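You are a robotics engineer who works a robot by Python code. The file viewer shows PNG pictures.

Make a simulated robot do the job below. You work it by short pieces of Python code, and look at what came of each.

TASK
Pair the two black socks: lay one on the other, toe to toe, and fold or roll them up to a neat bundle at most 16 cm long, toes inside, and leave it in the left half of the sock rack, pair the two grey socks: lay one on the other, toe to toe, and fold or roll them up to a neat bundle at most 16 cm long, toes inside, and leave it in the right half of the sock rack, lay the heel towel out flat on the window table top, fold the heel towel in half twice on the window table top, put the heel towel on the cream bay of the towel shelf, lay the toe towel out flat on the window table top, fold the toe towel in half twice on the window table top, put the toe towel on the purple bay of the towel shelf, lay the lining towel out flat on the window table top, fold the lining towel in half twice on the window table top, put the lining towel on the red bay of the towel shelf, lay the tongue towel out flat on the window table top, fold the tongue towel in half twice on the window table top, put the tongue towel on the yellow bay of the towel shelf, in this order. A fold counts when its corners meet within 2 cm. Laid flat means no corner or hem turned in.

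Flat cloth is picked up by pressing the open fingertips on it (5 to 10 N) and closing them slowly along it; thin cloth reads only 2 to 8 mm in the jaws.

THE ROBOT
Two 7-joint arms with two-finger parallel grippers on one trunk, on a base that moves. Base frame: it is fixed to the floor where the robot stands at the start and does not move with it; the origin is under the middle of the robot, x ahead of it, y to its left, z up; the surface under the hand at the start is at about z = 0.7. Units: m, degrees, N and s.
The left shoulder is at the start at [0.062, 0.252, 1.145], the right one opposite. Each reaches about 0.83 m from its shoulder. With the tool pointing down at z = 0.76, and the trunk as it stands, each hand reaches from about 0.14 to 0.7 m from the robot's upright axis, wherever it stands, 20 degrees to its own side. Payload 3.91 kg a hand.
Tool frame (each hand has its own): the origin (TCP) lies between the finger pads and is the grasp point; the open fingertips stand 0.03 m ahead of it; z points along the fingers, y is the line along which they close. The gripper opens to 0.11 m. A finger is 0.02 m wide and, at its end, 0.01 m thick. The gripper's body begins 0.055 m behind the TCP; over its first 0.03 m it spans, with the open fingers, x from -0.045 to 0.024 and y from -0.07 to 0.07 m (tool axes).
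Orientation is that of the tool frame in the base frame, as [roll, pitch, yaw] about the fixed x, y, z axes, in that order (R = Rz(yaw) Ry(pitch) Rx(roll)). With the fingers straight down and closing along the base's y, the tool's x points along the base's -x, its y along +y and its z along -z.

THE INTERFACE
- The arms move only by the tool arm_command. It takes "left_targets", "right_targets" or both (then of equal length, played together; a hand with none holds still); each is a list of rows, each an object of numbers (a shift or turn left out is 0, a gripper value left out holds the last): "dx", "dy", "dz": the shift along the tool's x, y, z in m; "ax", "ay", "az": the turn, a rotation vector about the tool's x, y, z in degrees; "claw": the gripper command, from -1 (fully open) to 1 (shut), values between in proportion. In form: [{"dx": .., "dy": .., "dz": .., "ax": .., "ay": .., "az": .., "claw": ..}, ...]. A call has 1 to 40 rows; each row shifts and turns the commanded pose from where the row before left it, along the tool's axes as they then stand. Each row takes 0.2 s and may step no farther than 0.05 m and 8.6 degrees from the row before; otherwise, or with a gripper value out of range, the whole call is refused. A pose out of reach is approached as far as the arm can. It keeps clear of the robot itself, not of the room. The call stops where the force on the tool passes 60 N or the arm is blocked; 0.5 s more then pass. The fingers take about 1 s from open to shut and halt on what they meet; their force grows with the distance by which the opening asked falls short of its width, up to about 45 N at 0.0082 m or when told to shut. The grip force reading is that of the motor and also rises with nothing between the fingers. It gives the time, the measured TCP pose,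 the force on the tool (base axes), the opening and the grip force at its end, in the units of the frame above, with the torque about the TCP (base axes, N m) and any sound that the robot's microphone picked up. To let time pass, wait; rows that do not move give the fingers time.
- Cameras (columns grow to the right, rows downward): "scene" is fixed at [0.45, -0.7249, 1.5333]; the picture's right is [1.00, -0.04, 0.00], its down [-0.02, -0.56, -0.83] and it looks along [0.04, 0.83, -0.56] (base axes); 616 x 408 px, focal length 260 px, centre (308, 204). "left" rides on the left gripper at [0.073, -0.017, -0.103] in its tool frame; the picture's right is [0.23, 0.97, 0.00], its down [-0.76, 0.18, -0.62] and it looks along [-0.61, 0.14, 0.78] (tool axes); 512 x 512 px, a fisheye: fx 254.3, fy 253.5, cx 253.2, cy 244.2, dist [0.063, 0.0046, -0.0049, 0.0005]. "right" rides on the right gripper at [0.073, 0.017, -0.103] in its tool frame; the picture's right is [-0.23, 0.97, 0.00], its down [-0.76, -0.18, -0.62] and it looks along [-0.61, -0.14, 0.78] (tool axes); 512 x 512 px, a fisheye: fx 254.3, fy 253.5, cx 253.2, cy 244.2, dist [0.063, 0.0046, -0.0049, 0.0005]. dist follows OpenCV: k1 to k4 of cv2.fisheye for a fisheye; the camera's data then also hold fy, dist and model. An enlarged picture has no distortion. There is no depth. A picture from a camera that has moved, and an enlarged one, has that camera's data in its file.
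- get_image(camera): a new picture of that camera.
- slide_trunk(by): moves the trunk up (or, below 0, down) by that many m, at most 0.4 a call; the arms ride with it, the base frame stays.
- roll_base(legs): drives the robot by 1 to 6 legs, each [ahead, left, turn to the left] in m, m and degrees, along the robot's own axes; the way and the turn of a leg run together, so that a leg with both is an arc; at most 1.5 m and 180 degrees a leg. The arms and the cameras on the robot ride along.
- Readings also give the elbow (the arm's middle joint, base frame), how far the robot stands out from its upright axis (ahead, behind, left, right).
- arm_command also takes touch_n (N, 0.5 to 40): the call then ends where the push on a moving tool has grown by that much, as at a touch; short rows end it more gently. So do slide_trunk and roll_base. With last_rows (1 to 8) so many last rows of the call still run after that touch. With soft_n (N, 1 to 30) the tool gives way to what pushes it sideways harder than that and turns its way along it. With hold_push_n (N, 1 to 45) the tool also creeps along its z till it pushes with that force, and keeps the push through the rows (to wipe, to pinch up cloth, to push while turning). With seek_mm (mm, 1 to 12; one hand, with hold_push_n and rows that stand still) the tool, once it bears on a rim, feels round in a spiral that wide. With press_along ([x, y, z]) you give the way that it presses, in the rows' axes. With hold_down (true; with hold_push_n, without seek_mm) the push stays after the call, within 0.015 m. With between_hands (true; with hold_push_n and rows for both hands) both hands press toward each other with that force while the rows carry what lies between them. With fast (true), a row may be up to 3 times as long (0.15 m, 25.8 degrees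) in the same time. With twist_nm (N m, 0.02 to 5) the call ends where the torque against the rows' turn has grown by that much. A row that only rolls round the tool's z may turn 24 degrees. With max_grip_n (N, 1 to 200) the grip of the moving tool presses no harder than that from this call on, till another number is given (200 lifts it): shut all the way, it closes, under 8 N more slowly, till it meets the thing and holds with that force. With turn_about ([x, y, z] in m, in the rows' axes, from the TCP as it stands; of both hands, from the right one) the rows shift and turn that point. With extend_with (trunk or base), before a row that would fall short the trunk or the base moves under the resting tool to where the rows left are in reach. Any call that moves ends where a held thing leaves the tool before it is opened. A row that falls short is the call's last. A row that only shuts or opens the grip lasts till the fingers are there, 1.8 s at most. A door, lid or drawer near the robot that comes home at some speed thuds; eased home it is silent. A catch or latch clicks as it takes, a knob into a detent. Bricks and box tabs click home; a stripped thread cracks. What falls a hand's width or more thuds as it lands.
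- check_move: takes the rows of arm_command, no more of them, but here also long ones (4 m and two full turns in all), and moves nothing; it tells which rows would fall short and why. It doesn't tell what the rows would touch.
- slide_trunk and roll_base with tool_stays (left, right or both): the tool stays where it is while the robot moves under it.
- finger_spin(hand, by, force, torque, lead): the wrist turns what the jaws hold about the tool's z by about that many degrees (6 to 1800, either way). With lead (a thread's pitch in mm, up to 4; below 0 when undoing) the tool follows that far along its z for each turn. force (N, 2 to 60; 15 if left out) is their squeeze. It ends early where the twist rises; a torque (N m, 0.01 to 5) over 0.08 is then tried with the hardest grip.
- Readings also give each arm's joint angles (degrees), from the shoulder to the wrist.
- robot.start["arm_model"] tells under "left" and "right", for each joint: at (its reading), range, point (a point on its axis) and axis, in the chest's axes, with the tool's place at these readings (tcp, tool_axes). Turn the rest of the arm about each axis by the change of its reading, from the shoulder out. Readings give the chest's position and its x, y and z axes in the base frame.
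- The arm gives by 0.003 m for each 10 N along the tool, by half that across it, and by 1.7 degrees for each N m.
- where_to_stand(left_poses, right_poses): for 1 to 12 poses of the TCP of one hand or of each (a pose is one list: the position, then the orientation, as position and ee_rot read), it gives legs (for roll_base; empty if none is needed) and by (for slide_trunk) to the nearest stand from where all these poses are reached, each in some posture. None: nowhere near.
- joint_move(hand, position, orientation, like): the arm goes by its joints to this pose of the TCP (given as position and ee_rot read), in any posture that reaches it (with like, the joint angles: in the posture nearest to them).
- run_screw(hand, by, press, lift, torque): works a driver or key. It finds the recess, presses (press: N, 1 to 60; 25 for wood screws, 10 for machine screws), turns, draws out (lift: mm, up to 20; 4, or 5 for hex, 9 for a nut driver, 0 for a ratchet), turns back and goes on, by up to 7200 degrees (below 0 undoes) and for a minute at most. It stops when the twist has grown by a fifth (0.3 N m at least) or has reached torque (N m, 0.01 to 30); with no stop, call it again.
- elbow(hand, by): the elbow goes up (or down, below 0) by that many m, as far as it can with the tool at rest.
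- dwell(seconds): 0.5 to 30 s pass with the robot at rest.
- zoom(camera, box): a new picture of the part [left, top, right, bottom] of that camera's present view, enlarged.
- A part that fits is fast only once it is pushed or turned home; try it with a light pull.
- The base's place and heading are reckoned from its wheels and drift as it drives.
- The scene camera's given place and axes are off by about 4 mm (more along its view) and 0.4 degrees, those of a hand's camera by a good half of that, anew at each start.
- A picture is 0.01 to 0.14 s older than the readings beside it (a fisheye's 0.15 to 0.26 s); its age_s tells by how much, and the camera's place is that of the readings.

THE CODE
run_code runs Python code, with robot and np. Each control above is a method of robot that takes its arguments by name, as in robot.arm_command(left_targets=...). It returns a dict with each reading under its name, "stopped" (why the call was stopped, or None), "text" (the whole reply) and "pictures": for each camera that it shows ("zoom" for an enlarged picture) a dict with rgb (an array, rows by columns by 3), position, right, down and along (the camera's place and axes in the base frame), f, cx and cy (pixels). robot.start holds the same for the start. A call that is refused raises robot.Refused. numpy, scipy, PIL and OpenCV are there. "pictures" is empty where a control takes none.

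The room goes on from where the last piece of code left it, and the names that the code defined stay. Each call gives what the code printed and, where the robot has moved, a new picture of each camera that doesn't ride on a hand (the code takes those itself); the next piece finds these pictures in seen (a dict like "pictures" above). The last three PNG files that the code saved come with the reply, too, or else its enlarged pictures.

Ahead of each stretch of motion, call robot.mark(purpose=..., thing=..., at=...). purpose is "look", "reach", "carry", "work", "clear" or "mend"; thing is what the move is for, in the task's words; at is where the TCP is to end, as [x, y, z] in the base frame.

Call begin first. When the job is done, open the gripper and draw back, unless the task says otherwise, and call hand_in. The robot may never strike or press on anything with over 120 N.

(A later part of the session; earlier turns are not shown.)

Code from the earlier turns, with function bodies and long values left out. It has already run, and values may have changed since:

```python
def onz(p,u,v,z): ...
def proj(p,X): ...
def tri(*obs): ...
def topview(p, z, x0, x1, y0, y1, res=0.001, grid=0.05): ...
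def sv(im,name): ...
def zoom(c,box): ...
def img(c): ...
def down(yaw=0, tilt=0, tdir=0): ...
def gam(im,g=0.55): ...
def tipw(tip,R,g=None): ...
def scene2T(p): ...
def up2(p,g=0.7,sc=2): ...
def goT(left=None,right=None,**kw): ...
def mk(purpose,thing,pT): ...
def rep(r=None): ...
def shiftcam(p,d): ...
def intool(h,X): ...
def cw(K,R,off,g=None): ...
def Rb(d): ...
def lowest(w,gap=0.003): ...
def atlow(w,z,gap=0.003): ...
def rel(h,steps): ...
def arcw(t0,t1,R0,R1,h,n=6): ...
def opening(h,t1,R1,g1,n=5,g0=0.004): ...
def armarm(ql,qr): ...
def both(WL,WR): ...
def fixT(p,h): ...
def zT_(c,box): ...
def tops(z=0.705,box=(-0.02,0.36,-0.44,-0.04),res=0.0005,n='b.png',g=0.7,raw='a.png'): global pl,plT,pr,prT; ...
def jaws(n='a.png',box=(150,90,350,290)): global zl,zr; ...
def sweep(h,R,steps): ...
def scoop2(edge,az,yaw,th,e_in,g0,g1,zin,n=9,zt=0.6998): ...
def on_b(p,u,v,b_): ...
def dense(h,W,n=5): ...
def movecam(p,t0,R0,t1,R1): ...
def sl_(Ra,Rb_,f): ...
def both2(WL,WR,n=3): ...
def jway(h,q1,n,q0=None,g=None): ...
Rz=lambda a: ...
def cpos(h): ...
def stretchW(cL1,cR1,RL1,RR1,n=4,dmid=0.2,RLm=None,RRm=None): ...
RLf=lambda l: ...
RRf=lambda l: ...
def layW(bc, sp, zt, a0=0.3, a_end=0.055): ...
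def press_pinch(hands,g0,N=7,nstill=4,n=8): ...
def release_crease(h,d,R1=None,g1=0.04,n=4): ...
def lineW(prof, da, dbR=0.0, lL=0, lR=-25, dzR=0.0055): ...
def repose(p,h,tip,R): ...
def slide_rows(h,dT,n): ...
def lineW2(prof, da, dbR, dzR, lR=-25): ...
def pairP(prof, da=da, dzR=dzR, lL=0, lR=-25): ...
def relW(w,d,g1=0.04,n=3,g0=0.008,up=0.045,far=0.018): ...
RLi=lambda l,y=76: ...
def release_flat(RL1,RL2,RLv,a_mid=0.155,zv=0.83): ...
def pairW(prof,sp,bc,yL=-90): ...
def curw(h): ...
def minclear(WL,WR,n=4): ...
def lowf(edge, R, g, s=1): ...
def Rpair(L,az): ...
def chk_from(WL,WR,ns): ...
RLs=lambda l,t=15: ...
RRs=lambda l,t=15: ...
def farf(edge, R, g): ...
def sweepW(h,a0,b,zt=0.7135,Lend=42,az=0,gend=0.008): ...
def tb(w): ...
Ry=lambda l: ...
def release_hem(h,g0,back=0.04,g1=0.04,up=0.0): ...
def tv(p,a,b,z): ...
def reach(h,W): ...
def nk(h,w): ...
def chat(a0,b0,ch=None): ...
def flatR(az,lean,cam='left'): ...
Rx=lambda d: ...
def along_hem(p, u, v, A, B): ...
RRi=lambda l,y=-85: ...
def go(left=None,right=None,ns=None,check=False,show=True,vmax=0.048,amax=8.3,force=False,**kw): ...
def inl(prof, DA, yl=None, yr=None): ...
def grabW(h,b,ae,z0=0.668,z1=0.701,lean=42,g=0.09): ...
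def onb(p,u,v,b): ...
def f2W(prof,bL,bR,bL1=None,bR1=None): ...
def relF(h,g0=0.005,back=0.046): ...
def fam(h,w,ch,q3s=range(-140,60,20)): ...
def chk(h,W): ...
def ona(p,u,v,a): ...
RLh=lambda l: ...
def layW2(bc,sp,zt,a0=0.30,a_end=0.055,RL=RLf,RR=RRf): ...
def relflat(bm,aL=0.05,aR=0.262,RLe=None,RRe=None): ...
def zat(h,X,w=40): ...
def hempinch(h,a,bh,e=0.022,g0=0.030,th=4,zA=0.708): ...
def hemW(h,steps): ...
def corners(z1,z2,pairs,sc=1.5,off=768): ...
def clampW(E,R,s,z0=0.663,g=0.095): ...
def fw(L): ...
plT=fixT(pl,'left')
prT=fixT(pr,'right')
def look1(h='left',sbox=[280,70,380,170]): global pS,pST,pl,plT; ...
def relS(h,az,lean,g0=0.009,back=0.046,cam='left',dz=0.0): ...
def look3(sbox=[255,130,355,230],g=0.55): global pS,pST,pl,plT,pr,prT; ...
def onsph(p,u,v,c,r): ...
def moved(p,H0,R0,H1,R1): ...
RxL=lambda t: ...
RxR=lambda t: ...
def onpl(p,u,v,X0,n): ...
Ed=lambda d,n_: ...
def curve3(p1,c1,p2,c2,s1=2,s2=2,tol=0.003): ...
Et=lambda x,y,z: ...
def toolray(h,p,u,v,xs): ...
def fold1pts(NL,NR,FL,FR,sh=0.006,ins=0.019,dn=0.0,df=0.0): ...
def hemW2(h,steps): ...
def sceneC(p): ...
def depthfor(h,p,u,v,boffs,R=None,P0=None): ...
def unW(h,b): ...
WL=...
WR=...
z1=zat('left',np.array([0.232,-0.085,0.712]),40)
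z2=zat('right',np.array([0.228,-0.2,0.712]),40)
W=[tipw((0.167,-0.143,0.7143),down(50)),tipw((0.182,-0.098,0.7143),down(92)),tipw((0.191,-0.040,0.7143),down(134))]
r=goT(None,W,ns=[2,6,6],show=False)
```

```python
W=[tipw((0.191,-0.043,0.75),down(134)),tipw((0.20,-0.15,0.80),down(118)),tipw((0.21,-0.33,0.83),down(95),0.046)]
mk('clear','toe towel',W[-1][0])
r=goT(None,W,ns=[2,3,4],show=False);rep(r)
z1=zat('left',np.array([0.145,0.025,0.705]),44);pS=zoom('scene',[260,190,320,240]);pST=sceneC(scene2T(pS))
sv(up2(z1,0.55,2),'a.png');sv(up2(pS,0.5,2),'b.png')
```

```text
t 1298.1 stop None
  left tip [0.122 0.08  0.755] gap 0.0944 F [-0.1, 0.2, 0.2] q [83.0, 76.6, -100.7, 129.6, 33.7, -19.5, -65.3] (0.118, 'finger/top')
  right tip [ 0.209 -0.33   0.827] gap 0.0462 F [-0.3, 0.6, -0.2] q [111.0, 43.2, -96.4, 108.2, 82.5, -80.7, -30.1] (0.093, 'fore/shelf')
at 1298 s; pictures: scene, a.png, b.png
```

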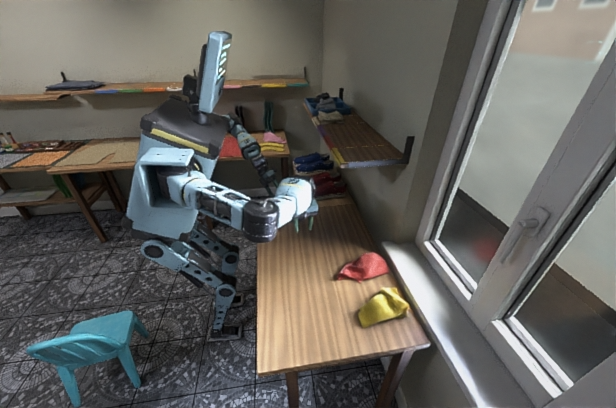

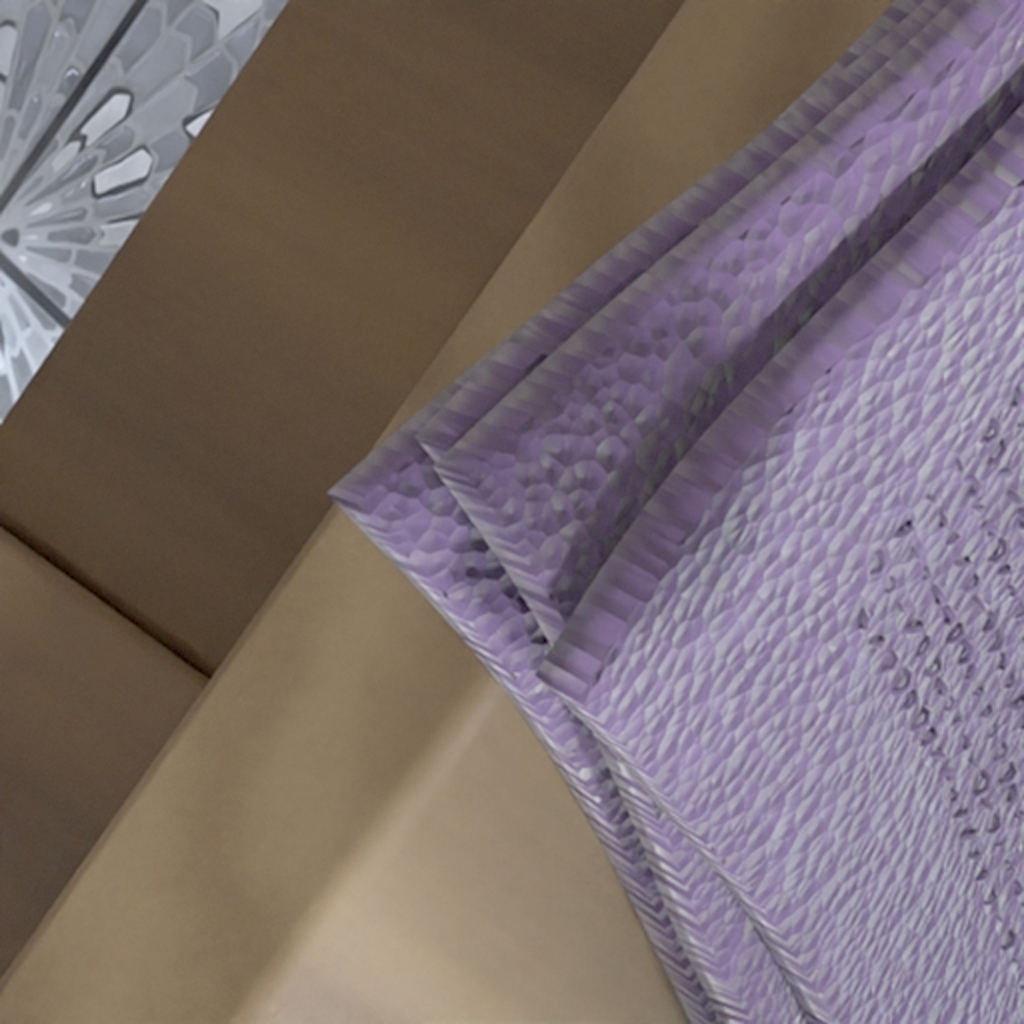

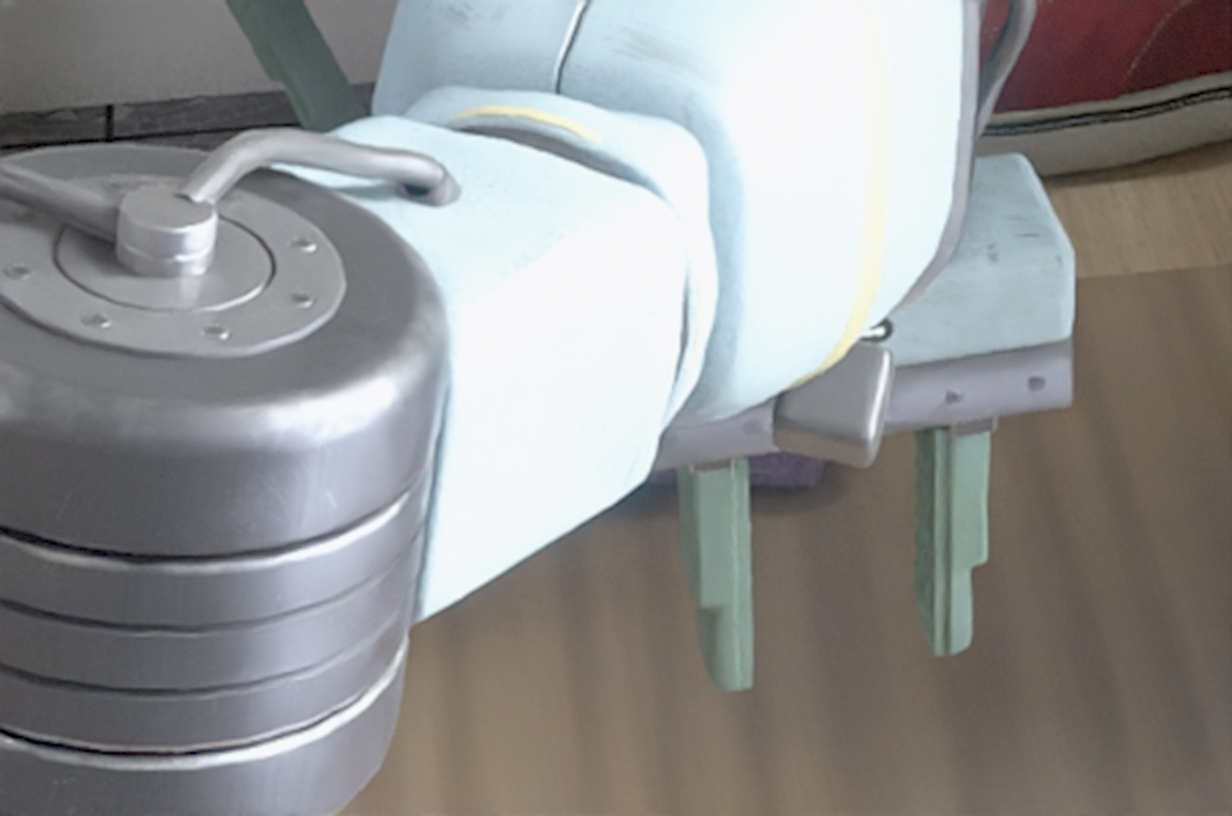

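```python
for nm,uv,zs in(('L1',(332,495),(0.685,0.692,0.699)),('L2',(420,438),(0.695,0.702,0.709)),('L34',(560,680),(0.712,0.718,0.724))):
    print(nm,[onz(z1,uv[0]/2,uv[1]/2,z).round(3) for z in zs])
print('edge',onz(z1,400/2,770/2,0.7005).round(3),onz(z1,300/2,930/2,0.7005).round(3),z1['position'])
prT=fixT(img('right'),'right');print(proj(prT,np.array([0.14,0.03,0.70])))
sv(up2(prT,0.6,1.5),'a.png')
```

```text
L1 [array([0.141, 0.023, 0.685]), array([0.14 , 0.031, 0.692]), array([0.139, 0.04 , 0.699])]
L2 [array([0.148, 0.03 , 0.695]), array([0.146, 0.039, 0.702]), array([0.145, 0.047, 0.709])]
L34 [array([0.139, 0.019, 0.712]), array([0.138, 0.028, 0.718]), array([0.137, 0.037, 0.724])]
edge [0.126 0.014 0.7  ] [0.109 0.012 0.7  ] [0.11893622 0.2069435  0.8385759 ]
[313.39081915 330.02446636]
at 1298 s; pictures: a.png
```

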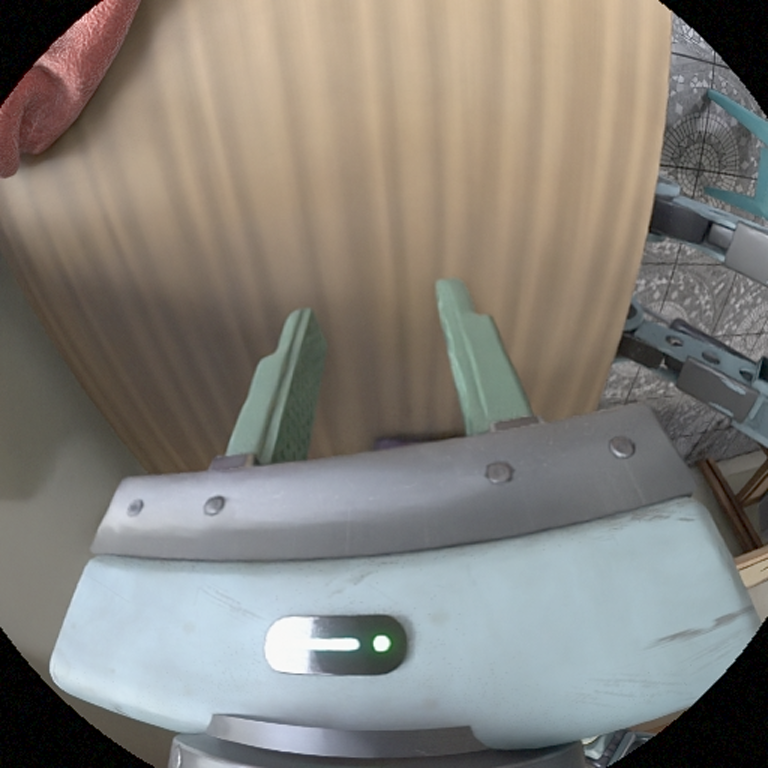

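```python
Rc=flatR(-55,55);sF=-1;uaz=np.array([np.cos(np.radians(-55)),np.sin(np.radians(-55)),0])
E=np.array([0.1535,0.018,0.703])
pre=[lowf(E-uaz*0.072+[0,0,0.01],Rc,0.095,sF),lowf(E-uaz*0.052-[0,0,0.02],Rc,0.095,sF)]
W=clampW(E,Rc,sF)
mk('reach','toe towel',W[-1][0])
r=goT(pre+W,None,ns=[2,2,3,1,1,1,1,1,1,2],show=False);rep(r)
z1=zT_('left',[170,90,350,270]);sv(up2(z1,0.55,2),'a.png')
```

```text
t 1301.8 stop None
  left tip [0.155 0.014 0.712] gap 0.0091 F [1.3, -0.9, 5.4] q [62.3, 62.2, -84.1, 117.2, 7.4, -13.3, -47.5] (0.038, 'finger/top')
  right tip [ 0.209 -0.329  0.828] gap 0.0462 F [0.6, 0.6, -0.2] q [111.0, 43.0, -96.4, 108.1, 82.5, -80.8, -30.1] (0.093, 'fore/shelf')
at 1302 s; pictures: scene, a.png
```

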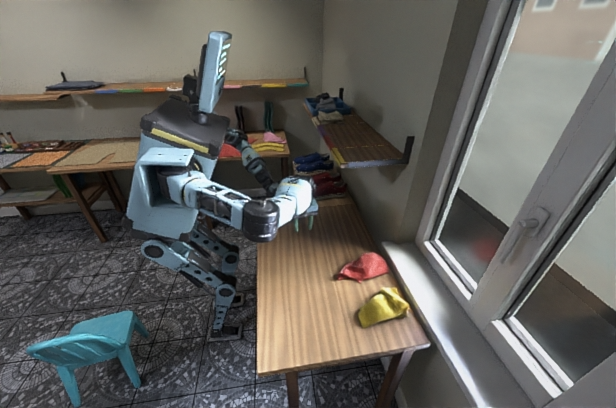

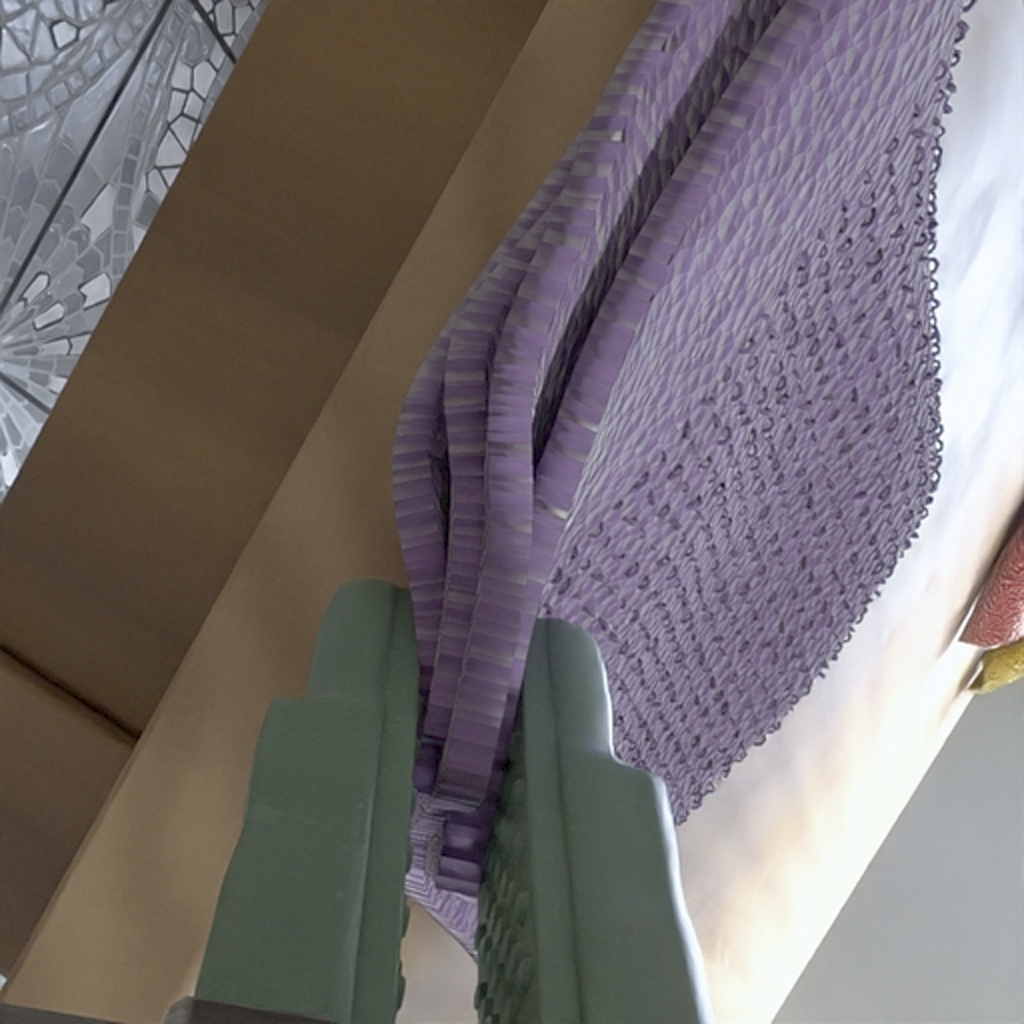

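```python
def carryL(db):
    up=[(0.171,-0.007,0.755,-55,52),(0.205,-0.045,0.87,-50,48),(0.232,-0.02+0.25*db,0.99,-30,52),(0.25,0.05+0.55*db,1.14,-5,58),(0.275,0.115+0.85*db,1.285,20,63),(0.37,0.172+db,1.305,38,58),(0.47,0.22+db,1.30,45,54)]
    ld=[(0.487,0.242+db,1.245,45,50),(0.463,0.221+db,1.222,45,47),(0.436,0.197+db,1.196,45,45),(0.42,0.181+db,1.166,45,45),(0.411,0.171+db,1.142,45,45),(0.409,0.169+db,1.134,45,46)]
    return up,ld
up,ld=carryL(-0.155)
goT(fw(up),None,ns=[2,3,3,4,4,3,3],check=True)
```

```text
[2, 3, 3, 4, 4, 3, 3] every row is in reach
at 1302 s; pictures: scene
```

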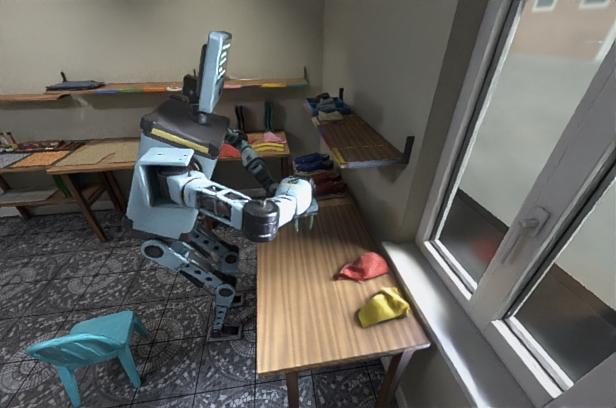

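```python
goT(fw(up+ld),None,ns=[2,3,3,4,4,3,3,2,2,2,2,2,1],check=True)
minclear(fw(up+ld),None,3)
```

```text
[2, 3, 3, 4, 4, 3, 3, 2, 2, 2, 2, 2, 1] every row is in reach
armarm (0.211, 'body', 'fore', 8) L (0.017, 'finger/shelf', 38) R (0.093, 'fore/shelf', 0) err 0.001
at 1302 s; pictures: scene
```

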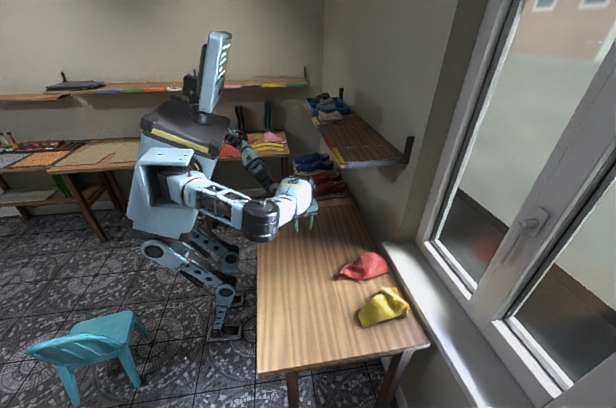

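```python
W=fw(up)
mk('carry','toe towel',fw(ld)[-1][0])
r=goT(W,None,ns=[2,3,3,4,4,3,3],show=False);rep(r)
look1(sbox=[285,75,385,175])
```

```text
t 1308.1 stop None
  left tip [0.473 0.062 1.293] gap 0.0086 F [0.9, 0.0, -0.3] q [145.7, -8.2, -92.1, 16.1, 53.4, -92.1, -30.6] (0.133, 'body/wall')
  right tip [ 0.209 -0.329  0.827] gap 0.0462 F [0.1, 0.1, 0.1] q [111.0, 43.0, -96.5, 108.1, 82.4, -80.7, -30.1] (0.093, 'fore/shelf')
at 1309 s; pictures: scene, a.png, b.png
```

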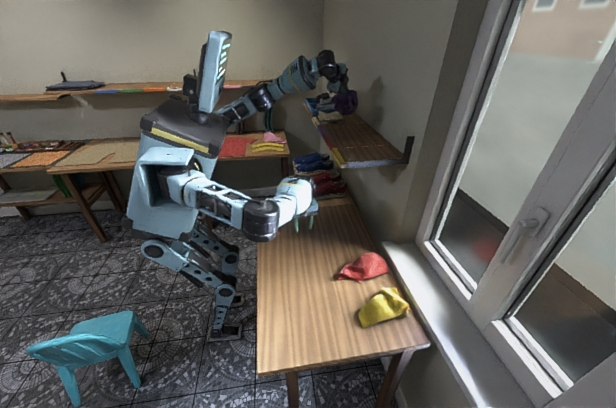

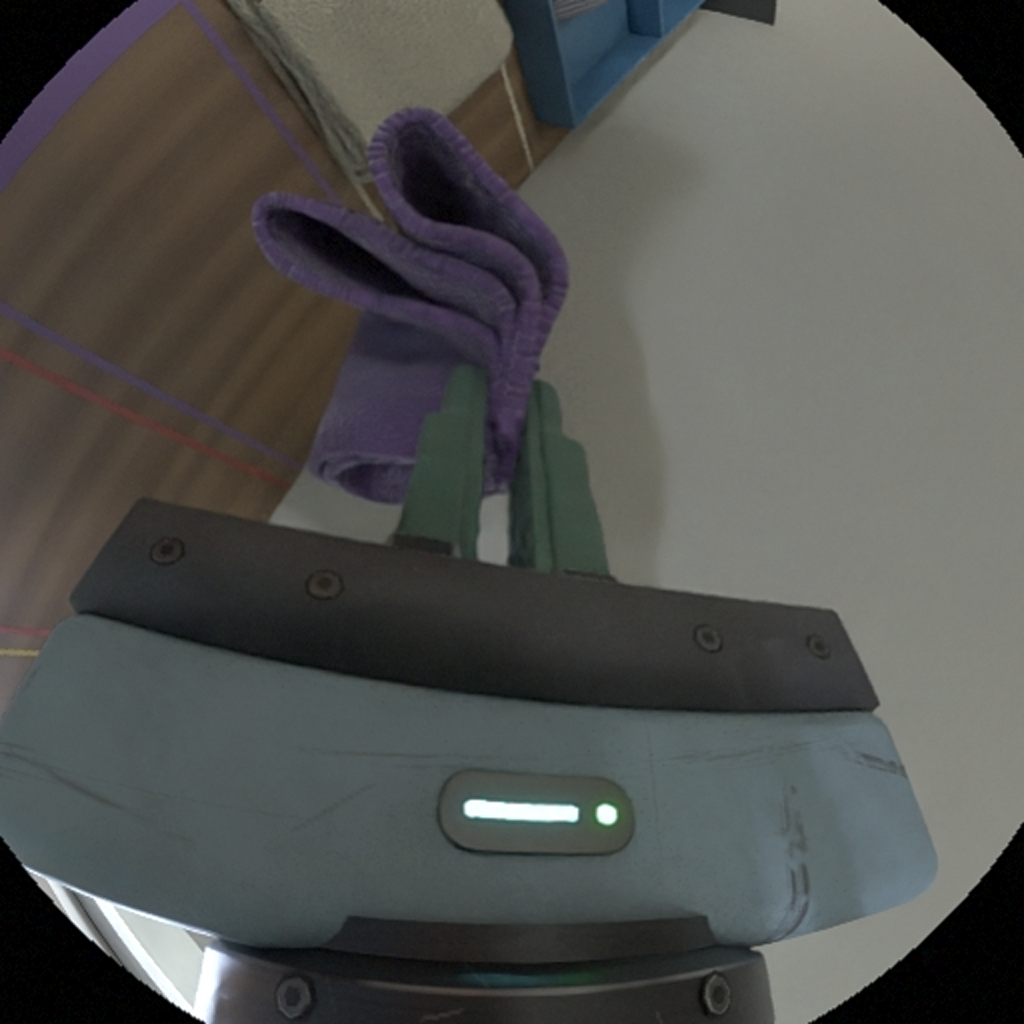

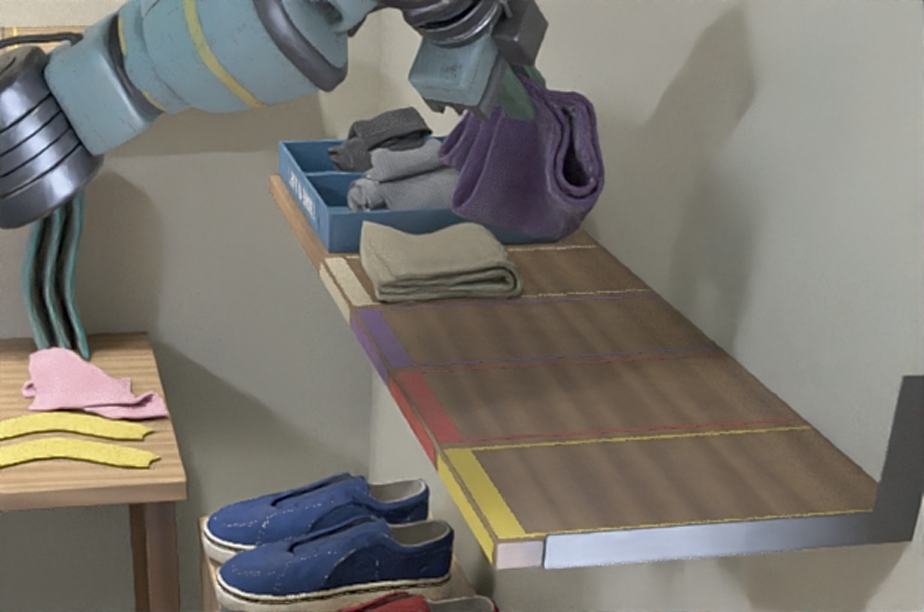

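```python
for uv in[(190,5),(260,100),(330,195),(10,310),(150,390),(295,465),(10,355),(285,485),(365,175)]: print(uv,onz(plT,uv[0]/2,uv[1]/2,1.119).round(3))
W=fw(ld[:3])
r=goT(W,None,ns=[3,2,2],show=False);rep(r)
look1(sbox=[295,85,375,155])
```

```text
(190, 5) [0.378 0.129 1.119]
(260, 100) [0.433 0.128 1.119]
(330, 195) [0.501 0.128 1.119]
(10, 310) [ 0.403 -0.011  1.119]
(150, 390) [ 0.485 -0.012  1.119]
(295, 465) [ 0.612 -0.013  1.119]
(10, 355) [ 0.413 -0.027  1.119]
(285, 485) [ 0.615 -0.029  1.119]
(365, 175) [0.509 0.152 1.119]
t 1311.2 stop None
  left tip [0.437 0.041 1.198] gap 0.0086 F [0.0, -1.5, -0.8] q [138.6, 8.4, -86.2, 54.2, 56.7, -105.4, -9.2] (0.082, 'finger/shelf')
  right tip [ 0.209 -0.329  0.826] gap 0.0462 F [-0.3, -0.5, 0.3] q [110.9, 43.0, -96.5, 108.0, 82.4, -80.7, -30.1] (0.093, 'fore/shelf')
at 1311 s; pictures: scene, a.png, b.png
```

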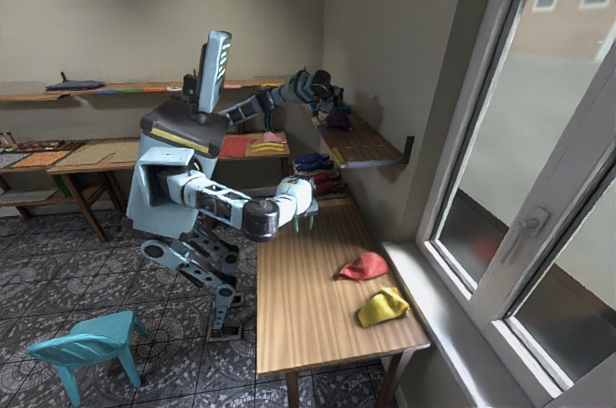

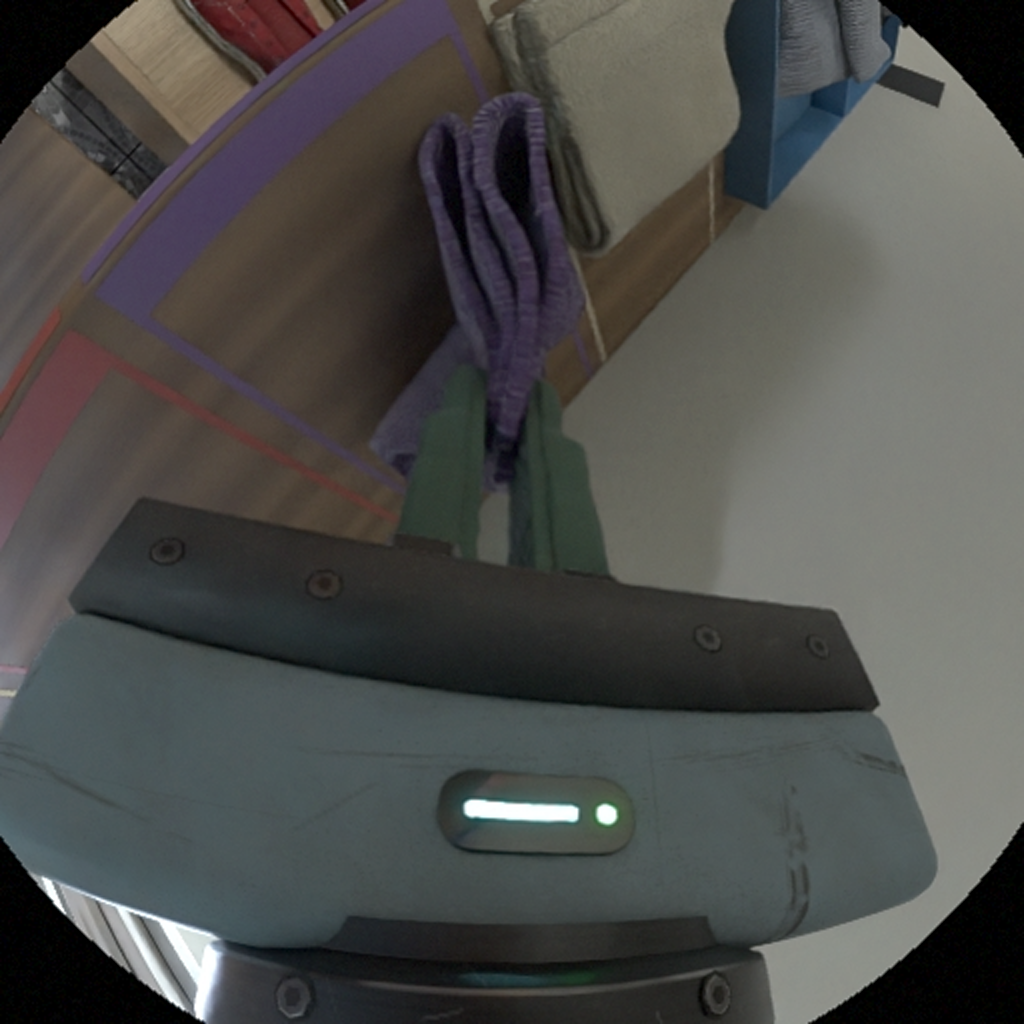

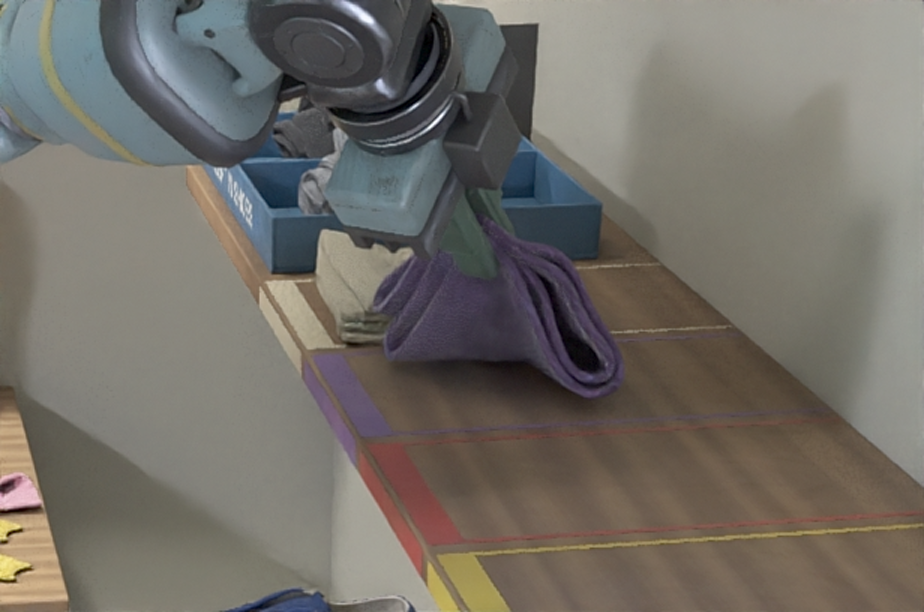

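```python
W=fw([(0.421,0.027,1.166,45,45),(0.412,0.017,1.143,45,45),(0.410,0.015,1.134,45,46)])
r=goT(W,None,ns=[2,2,1],show=False);rep(r)
look1(sbox=[295,85,375,155]);sv(gam(topview(plT,1.125,0.33,0.58,-0.06,0.2,res=0.0004),0.6),'c.png')
```

```text
t 1312.8 stop None
  left tip [0.406 0.017 1.135] gap 0.0087 F [2.0, -0.8, 4.4] q [136.6, 11.8, -92.7, 70.5, 60.7, -106.2, 4.9] (0.018, 'finger/shelf')
  right tip [ 0.208 -0.33   0.826] gap 0.0462 F [0.3, 0.2, -0.6] q [111.0, 43.0, -96.5, 108.1, 82.5, -80.7, -30.1] (0.093, 'fore/shelf')
at 1313 s; pictures: scene, a.png, b.png, c.png
```

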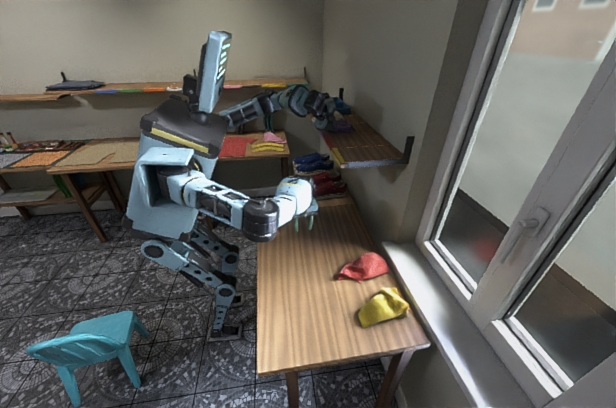

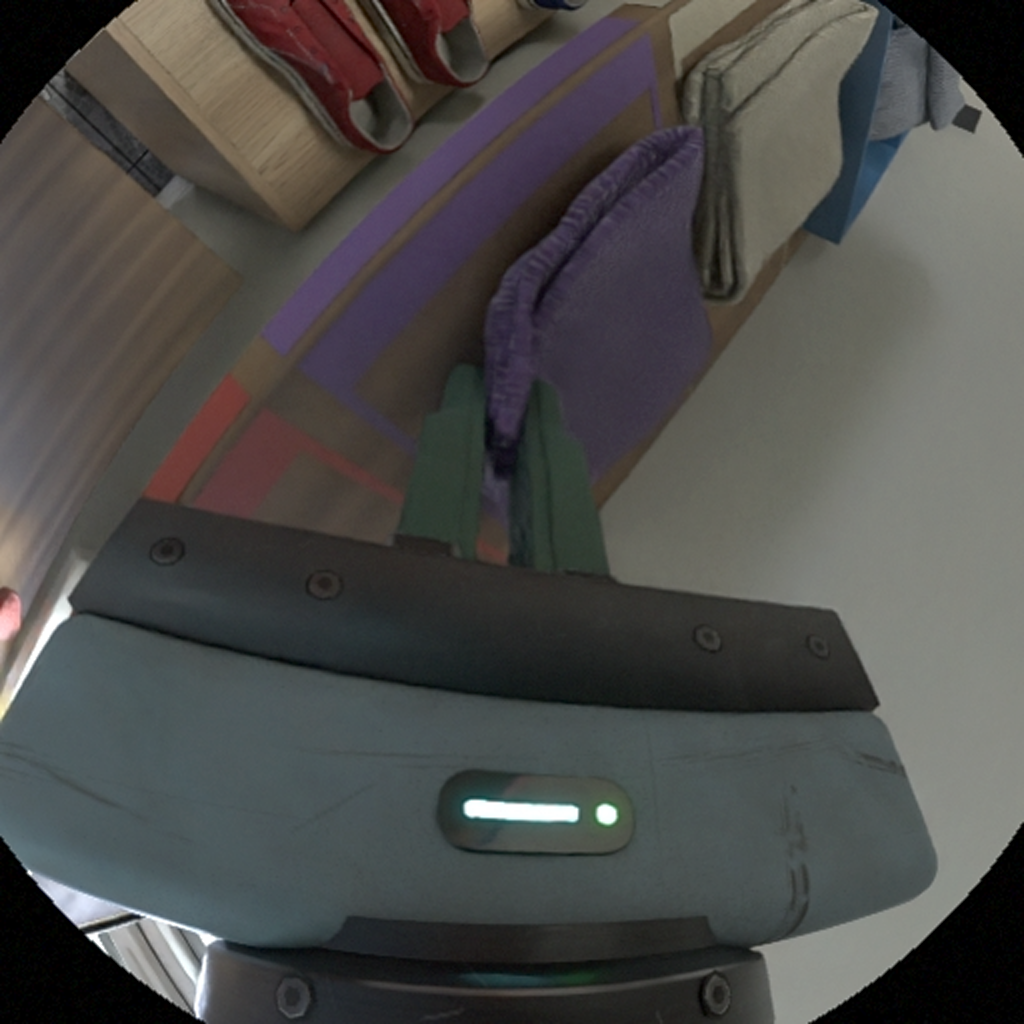

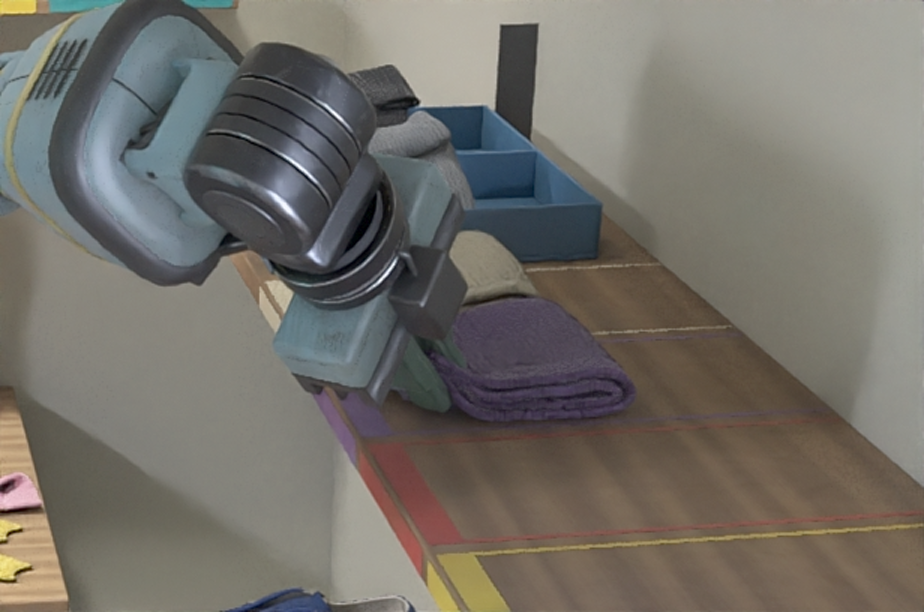

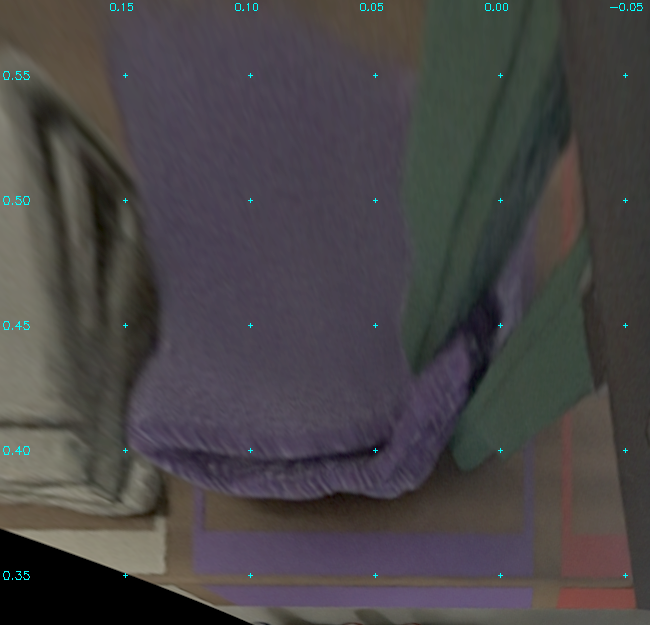

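```python
W=relS('left',45,45,dz=0.001)
mk('clear','toe towel',W[-1][0])
r=goT(W,None,ns=[1,1,1,1,2],show=False);rep(r)
look1(sbox=[305,95,365,145]);sv(gam(topview(plT,1.125,0.33,0.58,-0.06,0.2,res=0.0004),0.6),'c.png')
```

```text
t 1314.5 stop None
  left tip [ 0.372 -0.021  1.2  ] gap 0.0497 F [0.0, 0.9, 0.1] q [147.6, 6.4, -97.3, 67.6, 72.6, -108.2, 6.3] (0.084, 'finger/shelf')
  right tip [ 0.209 -0.329  0.826] gap 0.0462 F [0.5, 0.3, -0.1] q [111.0, 43.0, -96.5, 108.1, 82.5, -80.8, -30.1] (0.093, 'fore/shelf')
at 1314 s; pictures: scene, a.png, b.png, c.png
```

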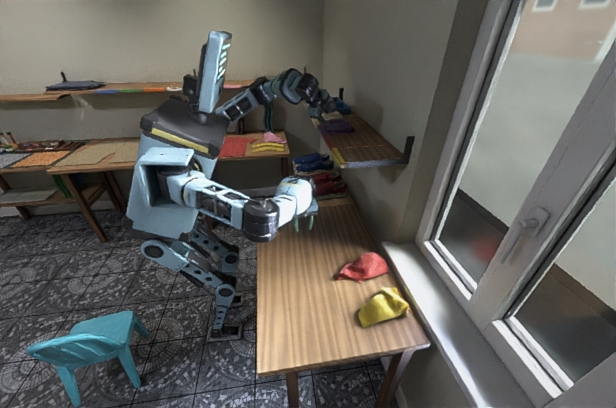

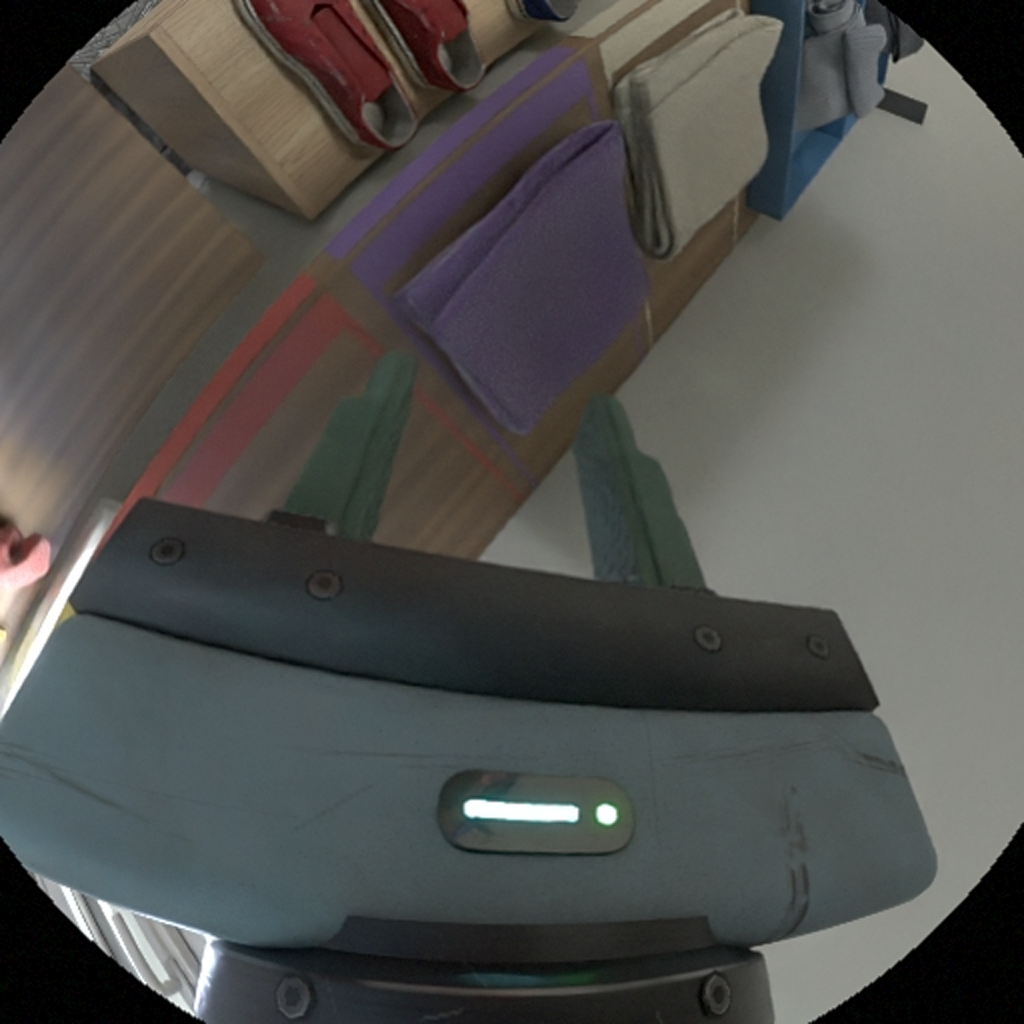

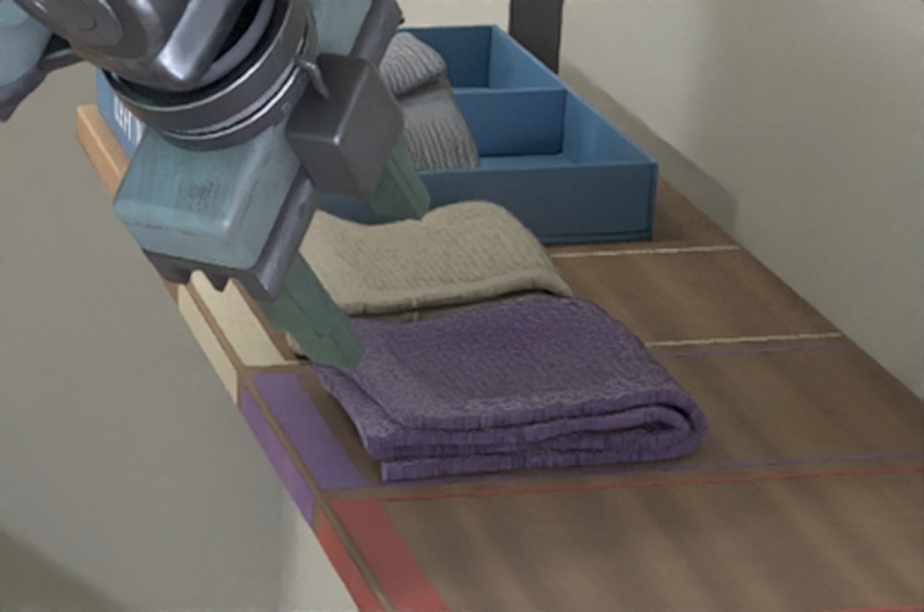

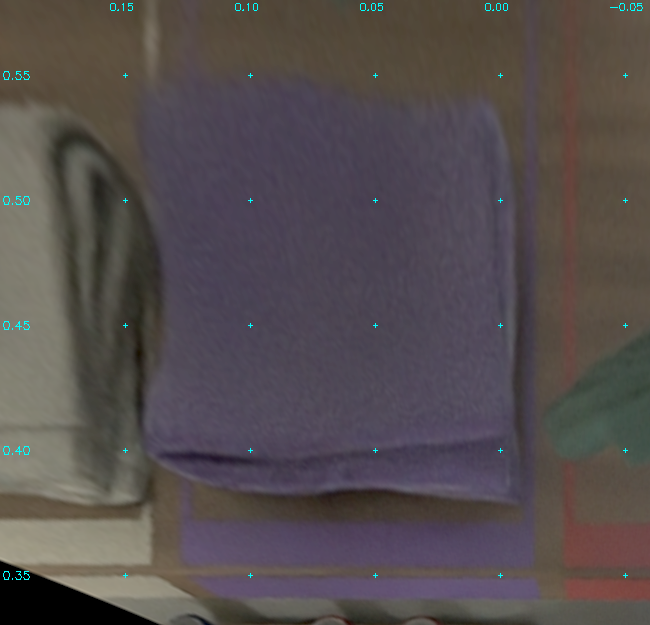

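```python
z1=zat('left',np.array([0.39,0.0,1.13]),36);zs=sceneC(scene2T(zoom('scene',[318,118,342,138])))
sv(up2(z1,0.5,1.5),'a.png');sv(up2(zs,0.5,1.5),'b.png')
```

```text
at 1314 s; pictures: a.png, b.png
```

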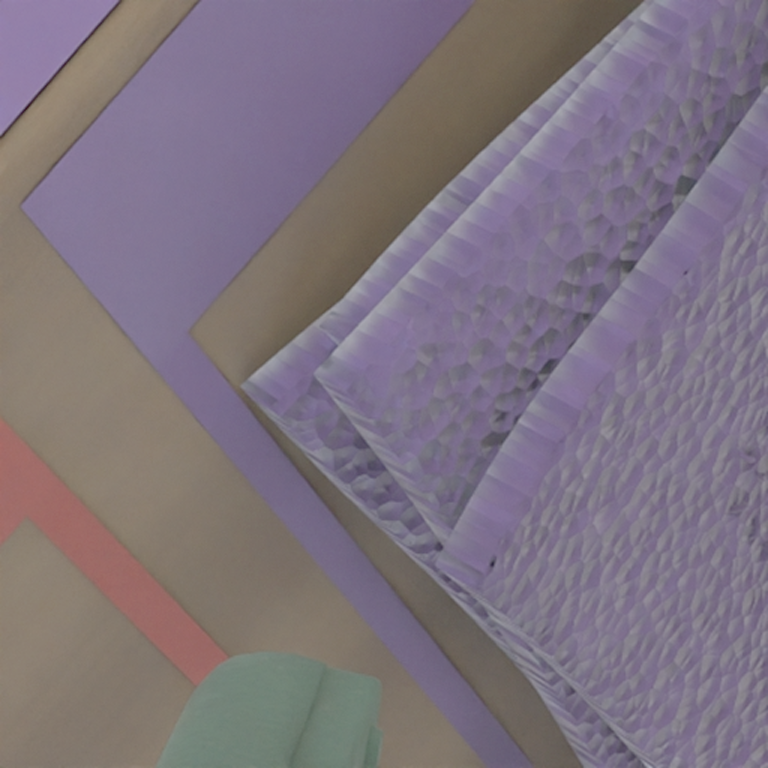

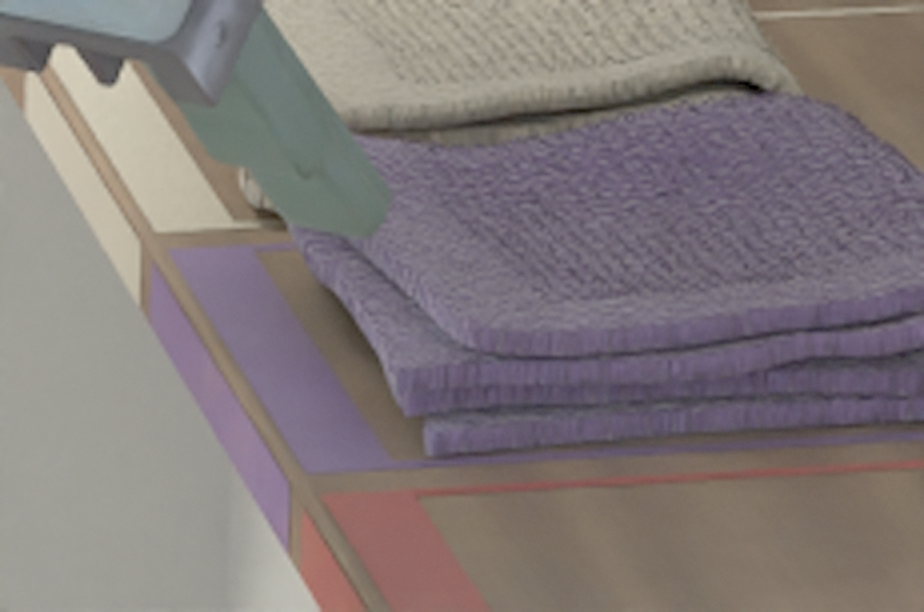

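```python
for uv,uv2 in(((250,395),(426,440)),((325,335),(410,400)),((322,380),(400,380)),((460,575),(468,338))):
    print(tri((z1,uv[0]/1.5,uv[1]/1.5),(zs,uv2[0]/1.5,uv2[1]/1.5)))
pS=zoom('scene',[325,240,425,335]);pST=sceneC(scene2T(pS));sv(up2(pS,0.7,2),'a.png')
pS2=zoom('scene',[332,245,396,290]);pST2=sceneC(scene2T(pS2));sv(up2(pS2,0.8,2),'b.png')
```

```text
(array([ 0.3785, -0.0092,  1.1276]), [0.0004, 0.0004])
(array([ 0.3762, -0.0025,  1.1331]), [0.0008, 0.0008])
(array([ 0.3734, -0.0066,  1.1388]), [0.0005, 0.0005])
(array([ 0.3865, -0.0101,  1.1485]), [0.0008, 0.0008])
at 1314 s; pictures: a.png, b.png
```

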